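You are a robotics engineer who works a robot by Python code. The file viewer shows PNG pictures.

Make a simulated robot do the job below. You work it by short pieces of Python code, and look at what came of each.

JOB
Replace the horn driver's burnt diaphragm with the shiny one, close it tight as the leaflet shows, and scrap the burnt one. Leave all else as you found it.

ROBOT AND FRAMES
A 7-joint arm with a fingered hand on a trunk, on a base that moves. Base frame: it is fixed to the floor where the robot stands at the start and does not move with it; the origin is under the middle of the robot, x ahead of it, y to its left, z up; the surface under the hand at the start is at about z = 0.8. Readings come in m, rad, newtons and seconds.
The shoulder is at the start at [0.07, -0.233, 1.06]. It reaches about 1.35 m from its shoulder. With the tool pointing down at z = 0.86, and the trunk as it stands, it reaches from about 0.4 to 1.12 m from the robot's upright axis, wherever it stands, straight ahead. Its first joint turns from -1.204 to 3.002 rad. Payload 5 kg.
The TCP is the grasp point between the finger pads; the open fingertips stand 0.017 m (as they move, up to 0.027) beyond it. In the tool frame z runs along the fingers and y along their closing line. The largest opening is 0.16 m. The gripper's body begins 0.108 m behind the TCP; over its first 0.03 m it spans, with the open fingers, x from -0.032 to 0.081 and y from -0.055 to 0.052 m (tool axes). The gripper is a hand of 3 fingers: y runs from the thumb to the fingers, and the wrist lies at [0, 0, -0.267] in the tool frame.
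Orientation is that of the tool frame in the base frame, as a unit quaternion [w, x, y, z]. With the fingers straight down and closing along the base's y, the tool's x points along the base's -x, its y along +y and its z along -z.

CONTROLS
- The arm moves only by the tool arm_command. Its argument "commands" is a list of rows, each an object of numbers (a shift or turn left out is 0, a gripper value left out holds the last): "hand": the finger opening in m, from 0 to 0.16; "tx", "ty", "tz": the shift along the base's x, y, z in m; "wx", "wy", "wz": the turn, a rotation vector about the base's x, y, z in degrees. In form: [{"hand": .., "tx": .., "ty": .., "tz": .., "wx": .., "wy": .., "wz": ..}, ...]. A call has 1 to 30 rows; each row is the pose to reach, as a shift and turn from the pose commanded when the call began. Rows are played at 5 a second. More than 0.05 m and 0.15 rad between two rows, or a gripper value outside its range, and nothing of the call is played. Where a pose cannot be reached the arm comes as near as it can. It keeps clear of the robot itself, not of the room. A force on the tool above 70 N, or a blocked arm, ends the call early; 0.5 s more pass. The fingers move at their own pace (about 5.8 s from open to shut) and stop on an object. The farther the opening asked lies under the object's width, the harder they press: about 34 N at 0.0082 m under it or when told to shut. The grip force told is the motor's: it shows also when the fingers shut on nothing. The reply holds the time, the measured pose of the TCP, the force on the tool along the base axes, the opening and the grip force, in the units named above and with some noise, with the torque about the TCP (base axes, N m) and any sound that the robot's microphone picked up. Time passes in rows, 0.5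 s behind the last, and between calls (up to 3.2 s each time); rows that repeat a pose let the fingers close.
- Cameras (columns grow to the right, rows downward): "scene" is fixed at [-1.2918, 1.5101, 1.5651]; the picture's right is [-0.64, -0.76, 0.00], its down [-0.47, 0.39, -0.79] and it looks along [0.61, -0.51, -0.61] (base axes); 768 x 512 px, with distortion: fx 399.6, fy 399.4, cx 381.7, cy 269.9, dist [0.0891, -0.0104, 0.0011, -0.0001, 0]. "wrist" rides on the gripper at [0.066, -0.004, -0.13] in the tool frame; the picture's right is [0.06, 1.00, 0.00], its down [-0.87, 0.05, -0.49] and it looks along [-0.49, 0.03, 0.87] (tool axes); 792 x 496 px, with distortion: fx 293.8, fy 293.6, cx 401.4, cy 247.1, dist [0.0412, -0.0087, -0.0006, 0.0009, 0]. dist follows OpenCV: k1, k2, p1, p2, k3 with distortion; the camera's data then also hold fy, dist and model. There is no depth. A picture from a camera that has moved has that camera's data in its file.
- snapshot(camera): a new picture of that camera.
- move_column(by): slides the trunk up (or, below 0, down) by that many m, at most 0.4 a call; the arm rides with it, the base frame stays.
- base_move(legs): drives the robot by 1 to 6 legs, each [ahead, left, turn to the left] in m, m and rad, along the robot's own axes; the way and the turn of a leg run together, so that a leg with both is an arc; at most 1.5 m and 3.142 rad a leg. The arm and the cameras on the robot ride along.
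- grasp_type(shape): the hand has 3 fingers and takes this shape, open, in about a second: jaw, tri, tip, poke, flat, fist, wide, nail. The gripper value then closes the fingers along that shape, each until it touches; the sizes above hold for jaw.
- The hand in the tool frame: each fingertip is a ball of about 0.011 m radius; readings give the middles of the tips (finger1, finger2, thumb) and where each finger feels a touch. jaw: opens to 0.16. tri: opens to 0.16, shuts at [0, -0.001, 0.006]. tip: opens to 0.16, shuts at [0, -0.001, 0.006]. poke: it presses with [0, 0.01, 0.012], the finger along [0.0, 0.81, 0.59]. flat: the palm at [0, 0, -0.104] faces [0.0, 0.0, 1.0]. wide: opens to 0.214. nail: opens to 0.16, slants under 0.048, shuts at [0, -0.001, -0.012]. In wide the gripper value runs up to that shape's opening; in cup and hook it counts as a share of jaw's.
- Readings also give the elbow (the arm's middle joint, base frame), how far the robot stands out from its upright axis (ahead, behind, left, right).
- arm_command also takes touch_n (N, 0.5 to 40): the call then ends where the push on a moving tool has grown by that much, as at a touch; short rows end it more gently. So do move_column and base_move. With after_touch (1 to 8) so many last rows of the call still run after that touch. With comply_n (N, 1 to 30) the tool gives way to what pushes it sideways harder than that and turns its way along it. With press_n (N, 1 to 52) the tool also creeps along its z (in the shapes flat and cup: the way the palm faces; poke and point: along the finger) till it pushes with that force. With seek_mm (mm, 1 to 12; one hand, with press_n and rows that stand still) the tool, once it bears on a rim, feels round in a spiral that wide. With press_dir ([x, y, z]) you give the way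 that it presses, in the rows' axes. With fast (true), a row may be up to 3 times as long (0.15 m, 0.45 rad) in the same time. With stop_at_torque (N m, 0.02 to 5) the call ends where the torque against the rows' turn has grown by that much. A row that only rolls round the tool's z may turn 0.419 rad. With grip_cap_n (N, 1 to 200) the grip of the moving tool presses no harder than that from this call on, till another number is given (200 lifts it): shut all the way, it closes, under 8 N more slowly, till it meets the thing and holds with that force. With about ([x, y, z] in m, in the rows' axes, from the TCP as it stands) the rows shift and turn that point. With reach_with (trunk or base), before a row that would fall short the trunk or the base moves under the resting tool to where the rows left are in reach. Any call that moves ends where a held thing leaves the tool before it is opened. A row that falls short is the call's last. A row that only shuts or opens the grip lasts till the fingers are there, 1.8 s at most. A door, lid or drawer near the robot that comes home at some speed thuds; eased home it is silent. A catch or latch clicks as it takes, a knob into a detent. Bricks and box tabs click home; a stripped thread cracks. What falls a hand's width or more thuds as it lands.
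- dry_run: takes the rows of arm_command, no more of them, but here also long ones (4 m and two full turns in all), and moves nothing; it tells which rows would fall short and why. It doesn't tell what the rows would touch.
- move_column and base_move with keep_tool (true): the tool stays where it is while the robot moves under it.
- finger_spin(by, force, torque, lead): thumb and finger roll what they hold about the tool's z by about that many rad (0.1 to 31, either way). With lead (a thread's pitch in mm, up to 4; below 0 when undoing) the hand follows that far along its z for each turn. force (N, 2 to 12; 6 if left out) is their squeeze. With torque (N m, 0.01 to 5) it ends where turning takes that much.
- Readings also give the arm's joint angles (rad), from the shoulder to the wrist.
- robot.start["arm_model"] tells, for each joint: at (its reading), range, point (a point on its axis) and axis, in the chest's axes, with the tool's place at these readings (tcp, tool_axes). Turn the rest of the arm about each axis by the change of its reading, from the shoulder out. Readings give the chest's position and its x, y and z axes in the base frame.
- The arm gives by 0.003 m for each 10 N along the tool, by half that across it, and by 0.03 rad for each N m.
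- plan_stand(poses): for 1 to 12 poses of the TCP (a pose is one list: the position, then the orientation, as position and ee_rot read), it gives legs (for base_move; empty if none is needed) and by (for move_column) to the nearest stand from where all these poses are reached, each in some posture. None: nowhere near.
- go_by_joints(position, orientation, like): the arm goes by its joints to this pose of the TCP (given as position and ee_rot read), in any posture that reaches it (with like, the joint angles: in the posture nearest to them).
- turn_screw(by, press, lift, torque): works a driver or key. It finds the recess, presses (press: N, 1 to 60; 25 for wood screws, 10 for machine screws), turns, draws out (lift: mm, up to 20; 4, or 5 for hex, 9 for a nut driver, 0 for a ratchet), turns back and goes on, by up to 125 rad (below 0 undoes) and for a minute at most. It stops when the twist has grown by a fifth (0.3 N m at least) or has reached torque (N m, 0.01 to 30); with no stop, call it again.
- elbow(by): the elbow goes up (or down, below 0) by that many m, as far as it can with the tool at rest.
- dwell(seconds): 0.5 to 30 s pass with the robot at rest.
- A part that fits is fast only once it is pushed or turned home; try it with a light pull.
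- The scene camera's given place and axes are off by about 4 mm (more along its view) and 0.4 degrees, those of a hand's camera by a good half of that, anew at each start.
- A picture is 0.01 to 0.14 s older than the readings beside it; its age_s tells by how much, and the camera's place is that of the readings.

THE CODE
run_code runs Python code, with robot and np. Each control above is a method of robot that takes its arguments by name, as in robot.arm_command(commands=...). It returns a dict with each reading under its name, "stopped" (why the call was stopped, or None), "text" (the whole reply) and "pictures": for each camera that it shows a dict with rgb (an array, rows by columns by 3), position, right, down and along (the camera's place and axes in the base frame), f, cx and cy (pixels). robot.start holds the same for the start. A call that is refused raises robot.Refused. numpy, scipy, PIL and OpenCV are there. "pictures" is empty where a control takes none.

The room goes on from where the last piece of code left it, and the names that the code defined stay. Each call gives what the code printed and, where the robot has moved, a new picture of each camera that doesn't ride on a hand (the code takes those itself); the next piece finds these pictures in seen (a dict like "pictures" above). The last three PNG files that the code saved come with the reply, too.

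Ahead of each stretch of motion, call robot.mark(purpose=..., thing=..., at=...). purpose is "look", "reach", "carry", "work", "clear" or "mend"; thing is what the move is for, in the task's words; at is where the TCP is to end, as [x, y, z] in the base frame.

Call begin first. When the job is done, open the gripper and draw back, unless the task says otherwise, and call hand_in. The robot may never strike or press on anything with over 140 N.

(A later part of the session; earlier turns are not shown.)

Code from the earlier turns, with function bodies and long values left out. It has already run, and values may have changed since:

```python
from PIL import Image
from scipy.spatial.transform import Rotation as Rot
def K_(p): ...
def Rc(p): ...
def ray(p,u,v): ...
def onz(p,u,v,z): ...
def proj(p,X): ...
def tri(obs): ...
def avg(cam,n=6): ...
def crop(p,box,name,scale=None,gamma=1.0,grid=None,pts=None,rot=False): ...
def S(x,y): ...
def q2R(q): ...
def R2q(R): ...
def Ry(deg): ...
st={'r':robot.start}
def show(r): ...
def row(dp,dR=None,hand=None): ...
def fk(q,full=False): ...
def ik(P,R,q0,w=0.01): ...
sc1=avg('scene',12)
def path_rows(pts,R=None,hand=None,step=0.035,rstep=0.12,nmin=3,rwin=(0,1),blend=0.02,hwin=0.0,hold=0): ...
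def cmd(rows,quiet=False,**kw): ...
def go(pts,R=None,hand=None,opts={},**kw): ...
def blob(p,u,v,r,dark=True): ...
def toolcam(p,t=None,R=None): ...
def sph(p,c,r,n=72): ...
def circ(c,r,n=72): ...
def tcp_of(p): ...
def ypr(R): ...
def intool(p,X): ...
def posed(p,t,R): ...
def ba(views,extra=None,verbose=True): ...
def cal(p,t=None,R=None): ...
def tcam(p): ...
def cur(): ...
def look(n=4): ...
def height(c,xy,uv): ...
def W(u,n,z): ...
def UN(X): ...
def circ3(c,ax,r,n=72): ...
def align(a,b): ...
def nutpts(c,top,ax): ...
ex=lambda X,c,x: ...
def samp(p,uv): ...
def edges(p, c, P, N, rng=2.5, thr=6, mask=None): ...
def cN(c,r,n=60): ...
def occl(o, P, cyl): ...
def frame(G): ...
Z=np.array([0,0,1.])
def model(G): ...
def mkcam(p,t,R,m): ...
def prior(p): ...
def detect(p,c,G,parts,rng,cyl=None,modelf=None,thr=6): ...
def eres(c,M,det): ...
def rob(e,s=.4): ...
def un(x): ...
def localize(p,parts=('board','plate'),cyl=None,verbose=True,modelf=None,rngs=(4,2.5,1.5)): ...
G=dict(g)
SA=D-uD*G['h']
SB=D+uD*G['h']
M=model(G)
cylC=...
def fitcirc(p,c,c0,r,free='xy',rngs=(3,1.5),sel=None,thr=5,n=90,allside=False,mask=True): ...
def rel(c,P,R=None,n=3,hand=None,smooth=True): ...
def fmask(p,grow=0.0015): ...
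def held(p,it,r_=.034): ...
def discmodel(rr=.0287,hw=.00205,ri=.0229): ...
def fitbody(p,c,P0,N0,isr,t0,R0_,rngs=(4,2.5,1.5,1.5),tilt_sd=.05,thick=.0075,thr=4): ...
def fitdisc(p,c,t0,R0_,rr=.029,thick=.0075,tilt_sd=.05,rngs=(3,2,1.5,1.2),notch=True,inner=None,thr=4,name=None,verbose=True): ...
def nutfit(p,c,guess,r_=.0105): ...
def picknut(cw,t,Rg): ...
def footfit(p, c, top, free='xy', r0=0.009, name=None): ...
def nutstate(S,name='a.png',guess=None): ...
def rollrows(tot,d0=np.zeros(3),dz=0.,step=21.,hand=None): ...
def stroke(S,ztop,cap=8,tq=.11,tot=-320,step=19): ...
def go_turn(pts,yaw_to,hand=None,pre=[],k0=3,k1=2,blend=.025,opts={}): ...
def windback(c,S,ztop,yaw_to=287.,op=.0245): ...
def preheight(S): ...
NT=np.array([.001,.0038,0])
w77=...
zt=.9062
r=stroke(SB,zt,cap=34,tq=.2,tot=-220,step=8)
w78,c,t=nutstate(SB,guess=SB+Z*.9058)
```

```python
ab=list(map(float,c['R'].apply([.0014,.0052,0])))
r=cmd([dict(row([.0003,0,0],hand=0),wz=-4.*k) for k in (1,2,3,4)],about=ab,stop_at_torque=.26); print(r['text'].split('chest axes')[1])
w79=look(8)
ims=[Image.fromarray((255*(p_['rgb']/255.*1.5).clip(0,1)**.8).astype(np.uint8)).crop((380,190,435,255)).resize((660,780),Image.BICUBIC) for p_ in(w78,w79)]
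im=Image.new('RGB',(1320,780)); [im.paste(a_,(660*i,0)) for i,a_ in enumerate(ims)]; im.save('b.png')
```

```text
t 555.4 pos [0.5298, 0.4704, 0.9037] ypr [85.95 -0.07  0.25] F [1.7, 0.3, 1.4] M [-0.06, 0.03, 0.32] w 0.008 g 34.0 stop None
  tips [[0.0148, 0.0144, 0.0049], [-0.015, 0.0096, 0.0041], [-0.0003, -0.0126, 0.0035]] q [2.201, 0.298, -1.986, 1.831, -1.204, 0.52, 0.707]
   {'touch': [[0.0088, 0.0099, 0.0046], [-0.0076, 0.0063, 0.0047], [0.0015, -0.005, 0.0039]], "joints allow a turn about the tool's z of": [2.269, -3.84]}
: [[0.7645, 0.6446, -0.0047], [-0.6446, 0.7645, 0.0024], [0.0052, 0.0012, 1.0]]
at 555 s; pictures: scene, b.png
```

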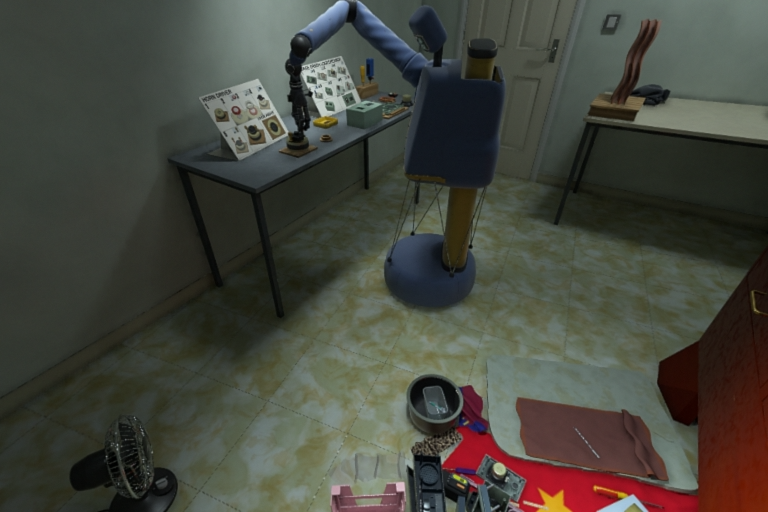

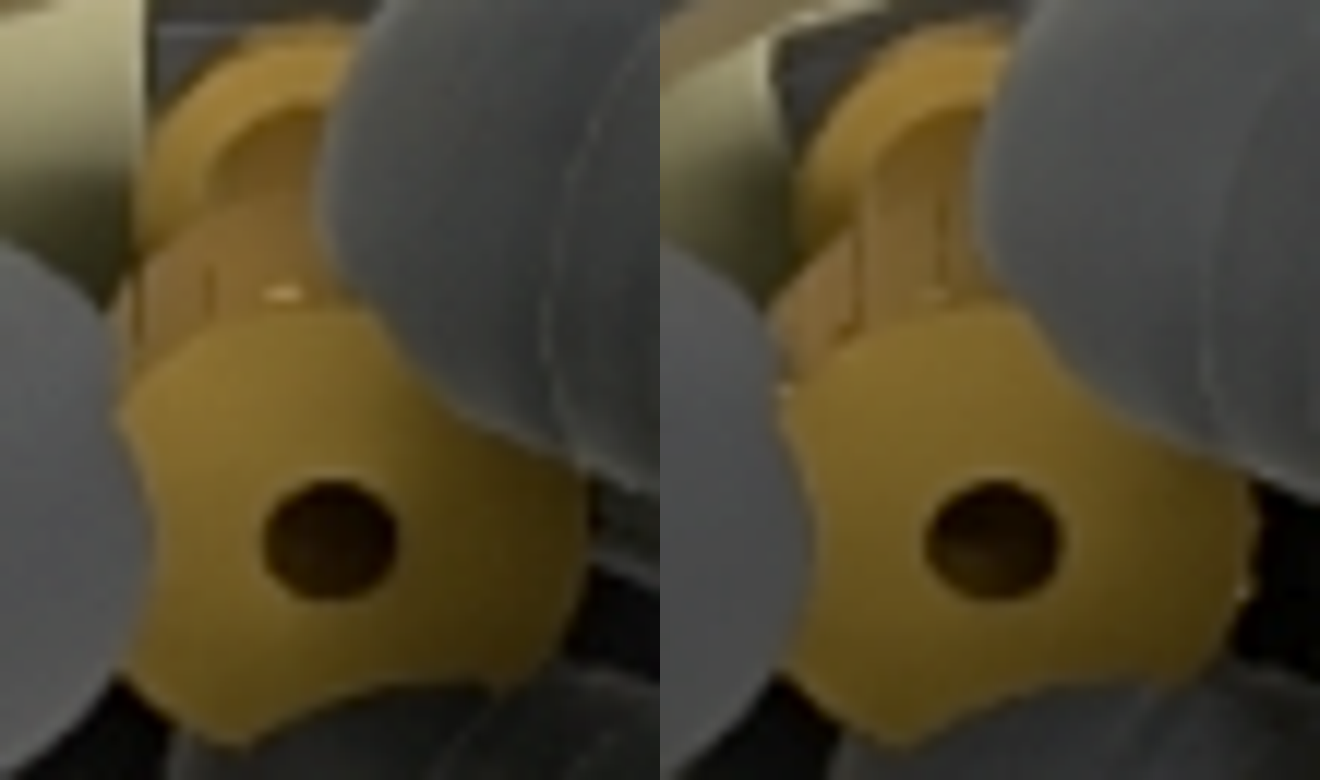

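```python
PE=W(.044,0,1.01)
robot.mark(purpose='clear',thing='horn driver',at=list(map(float,PE)))
r=cmd([row([0,0,0],hand=.025)],quiet=True); print(r['force'],r['moment'],r.get('touch'))
p0,Rr=cur()
r=go([[p0[0],p0[1],1.01]],None,hand=.08,hwin=.2,step=.025,opts=dict(grip_cap_n=200))
w80=look(8); c=localize(w80); w80['c']=c
for S_ in(SA,SB):
    b,_=nutfit(w80,c,S_+Z*G['zn']); b=blob(w80,*b,5); print(height(c,S_,np.array(b)))
cv=fitcirc(w80,c,W(0,0,G['zc']),G['rc'],'xyz'); print(UN(cv[:3]))
crop(w80,(0,0,792,496),'a.png',scale=2,gamma=.7)
crop(w80,(330,90,520,280),'c.png',gamma=.7,pts=np.vstack([proj(c,M[k][0]) for k in('A','B','cover')]))
s1=avg('scene',10)
ims=[Image.fromarray((255*(p_['rgb']/255.)**.75).astype(np.uint8)).crop((190,50,430,180)).resize((1200,650),Image.BICUBIC) for p_ in(sc1,s1)]
im=Image.new('RGB',(1200,1300)); [im.paste(a_,(0,650*i)) for i,a_ in enumerate(ims)]; im.save('b.png')
```

```text
[-0.4, 0.7, 0.4] [0.0, 0.01, -0.04] None
t 558.6 pos [0.5298, 0.4707, 1.0091] ypr [85.38 -0.32  0.17] F [-0.4, 0.9, 0.6] M [0.03, -0.01, 0.0] w 0.0792 g 0.0 stop None
  tips [[0.0153, 0.0497, 0.0075], [-0.0142, 0.0503, 0.0069], [0.0003, -0.0519, 0.005]] q [2.365, 0.271, -2.025, 1.761, -1.21, 0.702, 0.658]
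   {"joints allow a turn about the tool's z of": [2.269, -3.84]}
loc 96 0.15 [-0.53 -0.4   0.22 -0.67 -0.08  0.44] tcp [0.5283 0.4713 1.0097] [85.34 -0.41  0.03]
(np.float64(0.9059468354693752), array([-0.1127,  0.0199]))
(np.float64(0.9052122769297737), array([-0.0629,  0.0023]))
fit 55 0.07 [0.5101 0.5111 0.8819 0.0335]
[ 0.0001 -0.0007  0.8819]
at 559 s; pictures: scene, a.png, c.png, b.png
```

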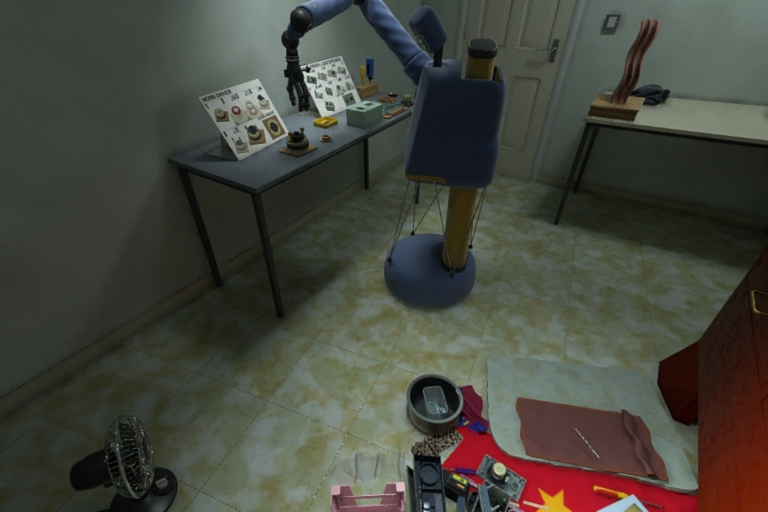

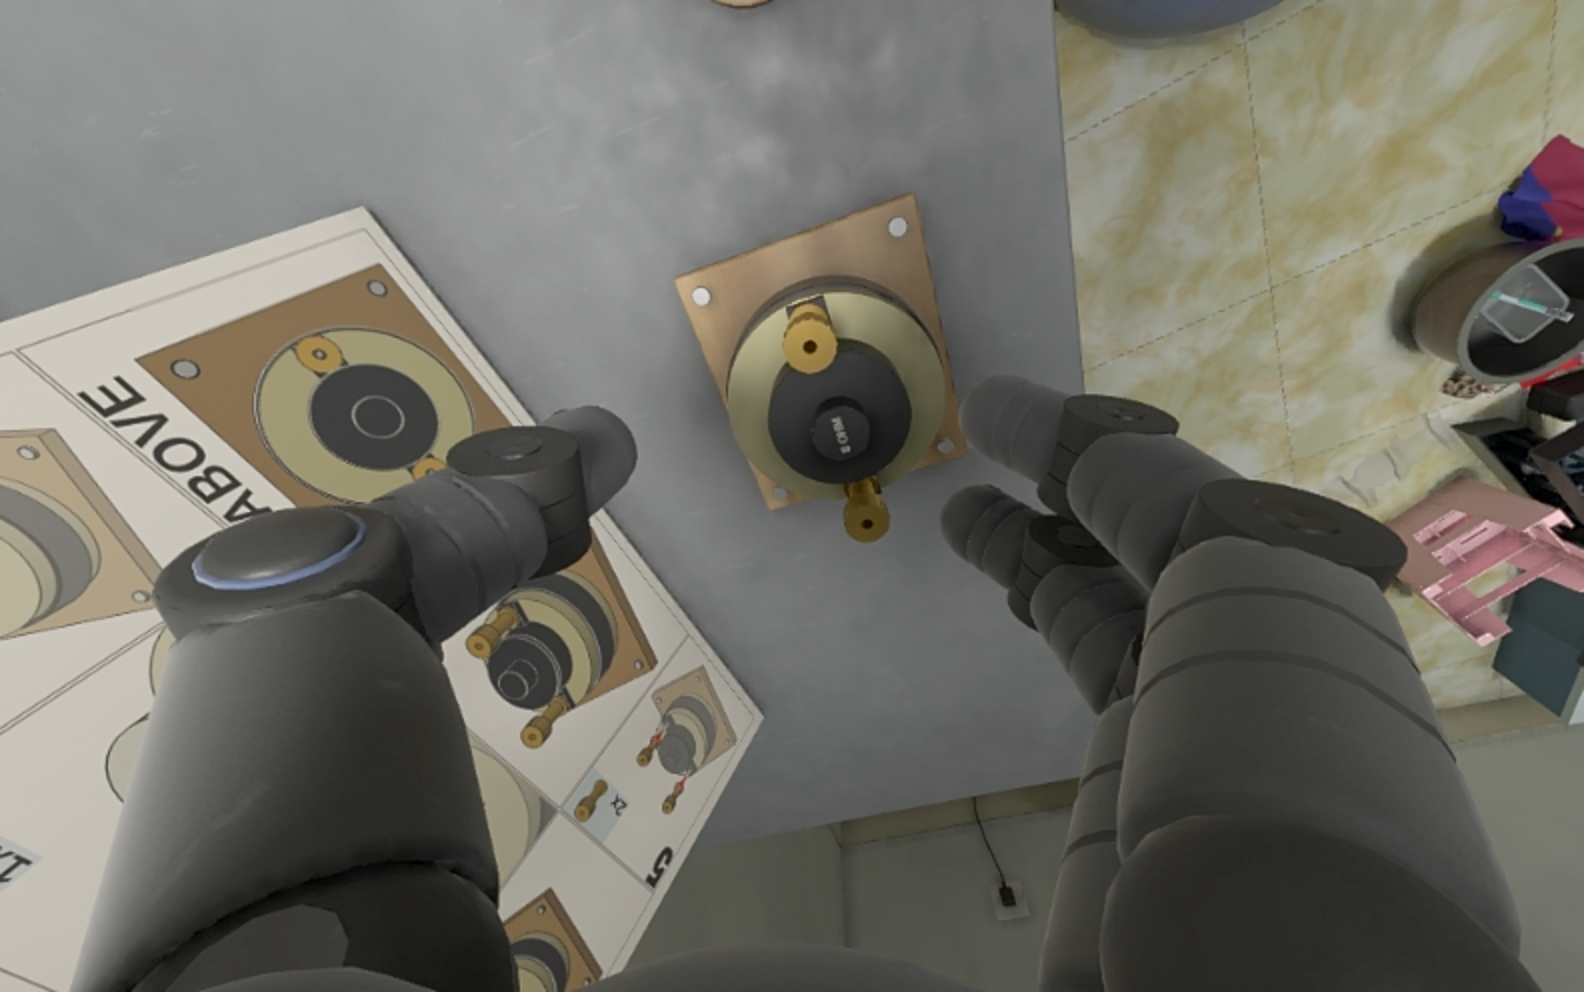

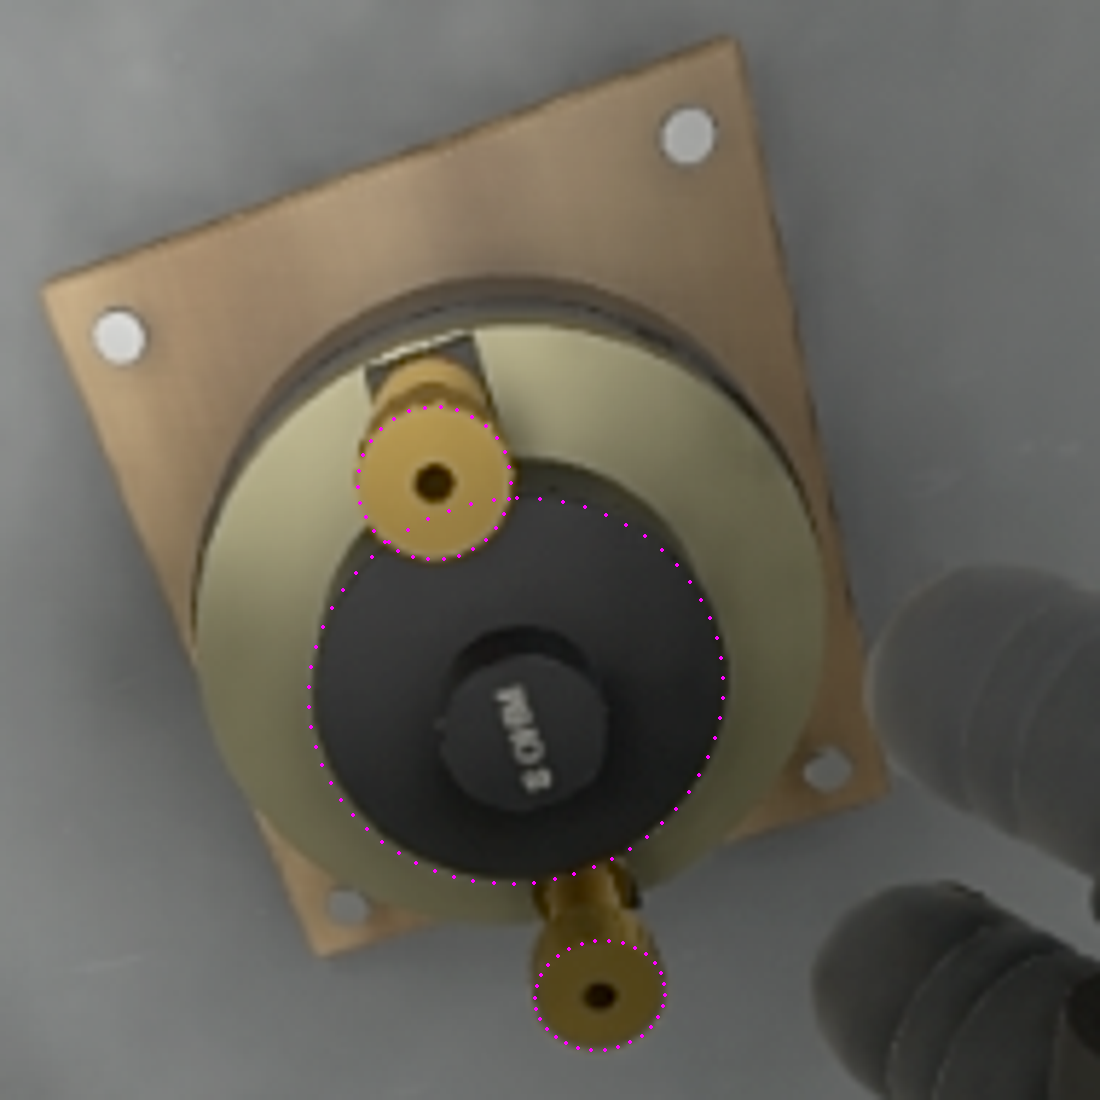

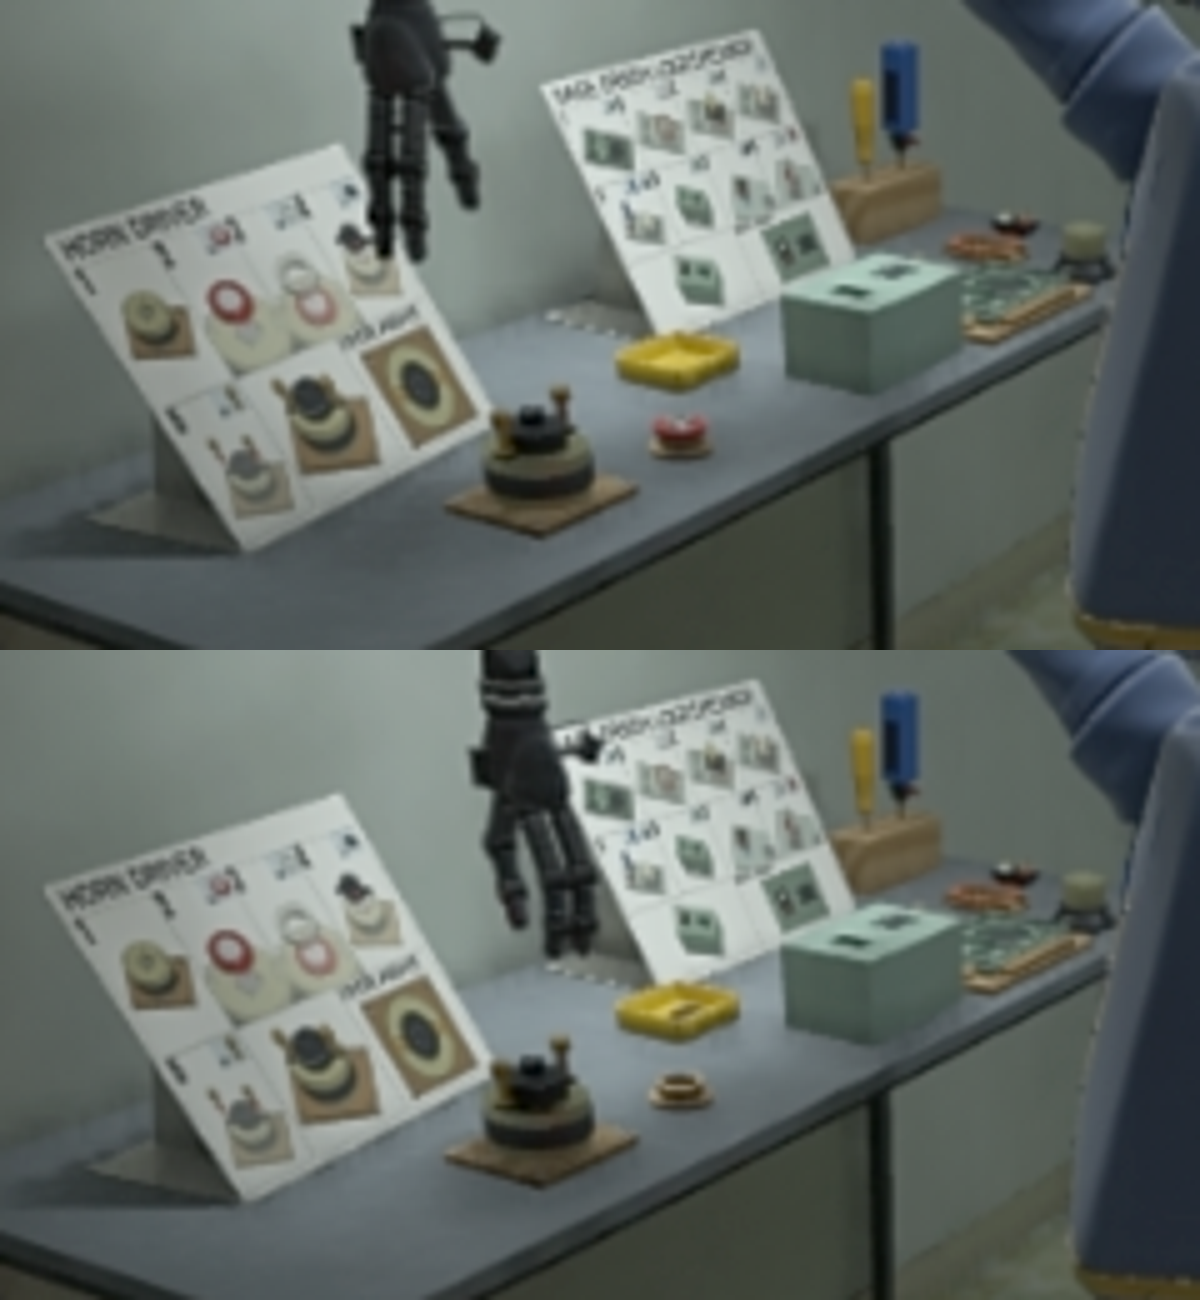

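Request:
hand_in()

```text
Handed in.
```

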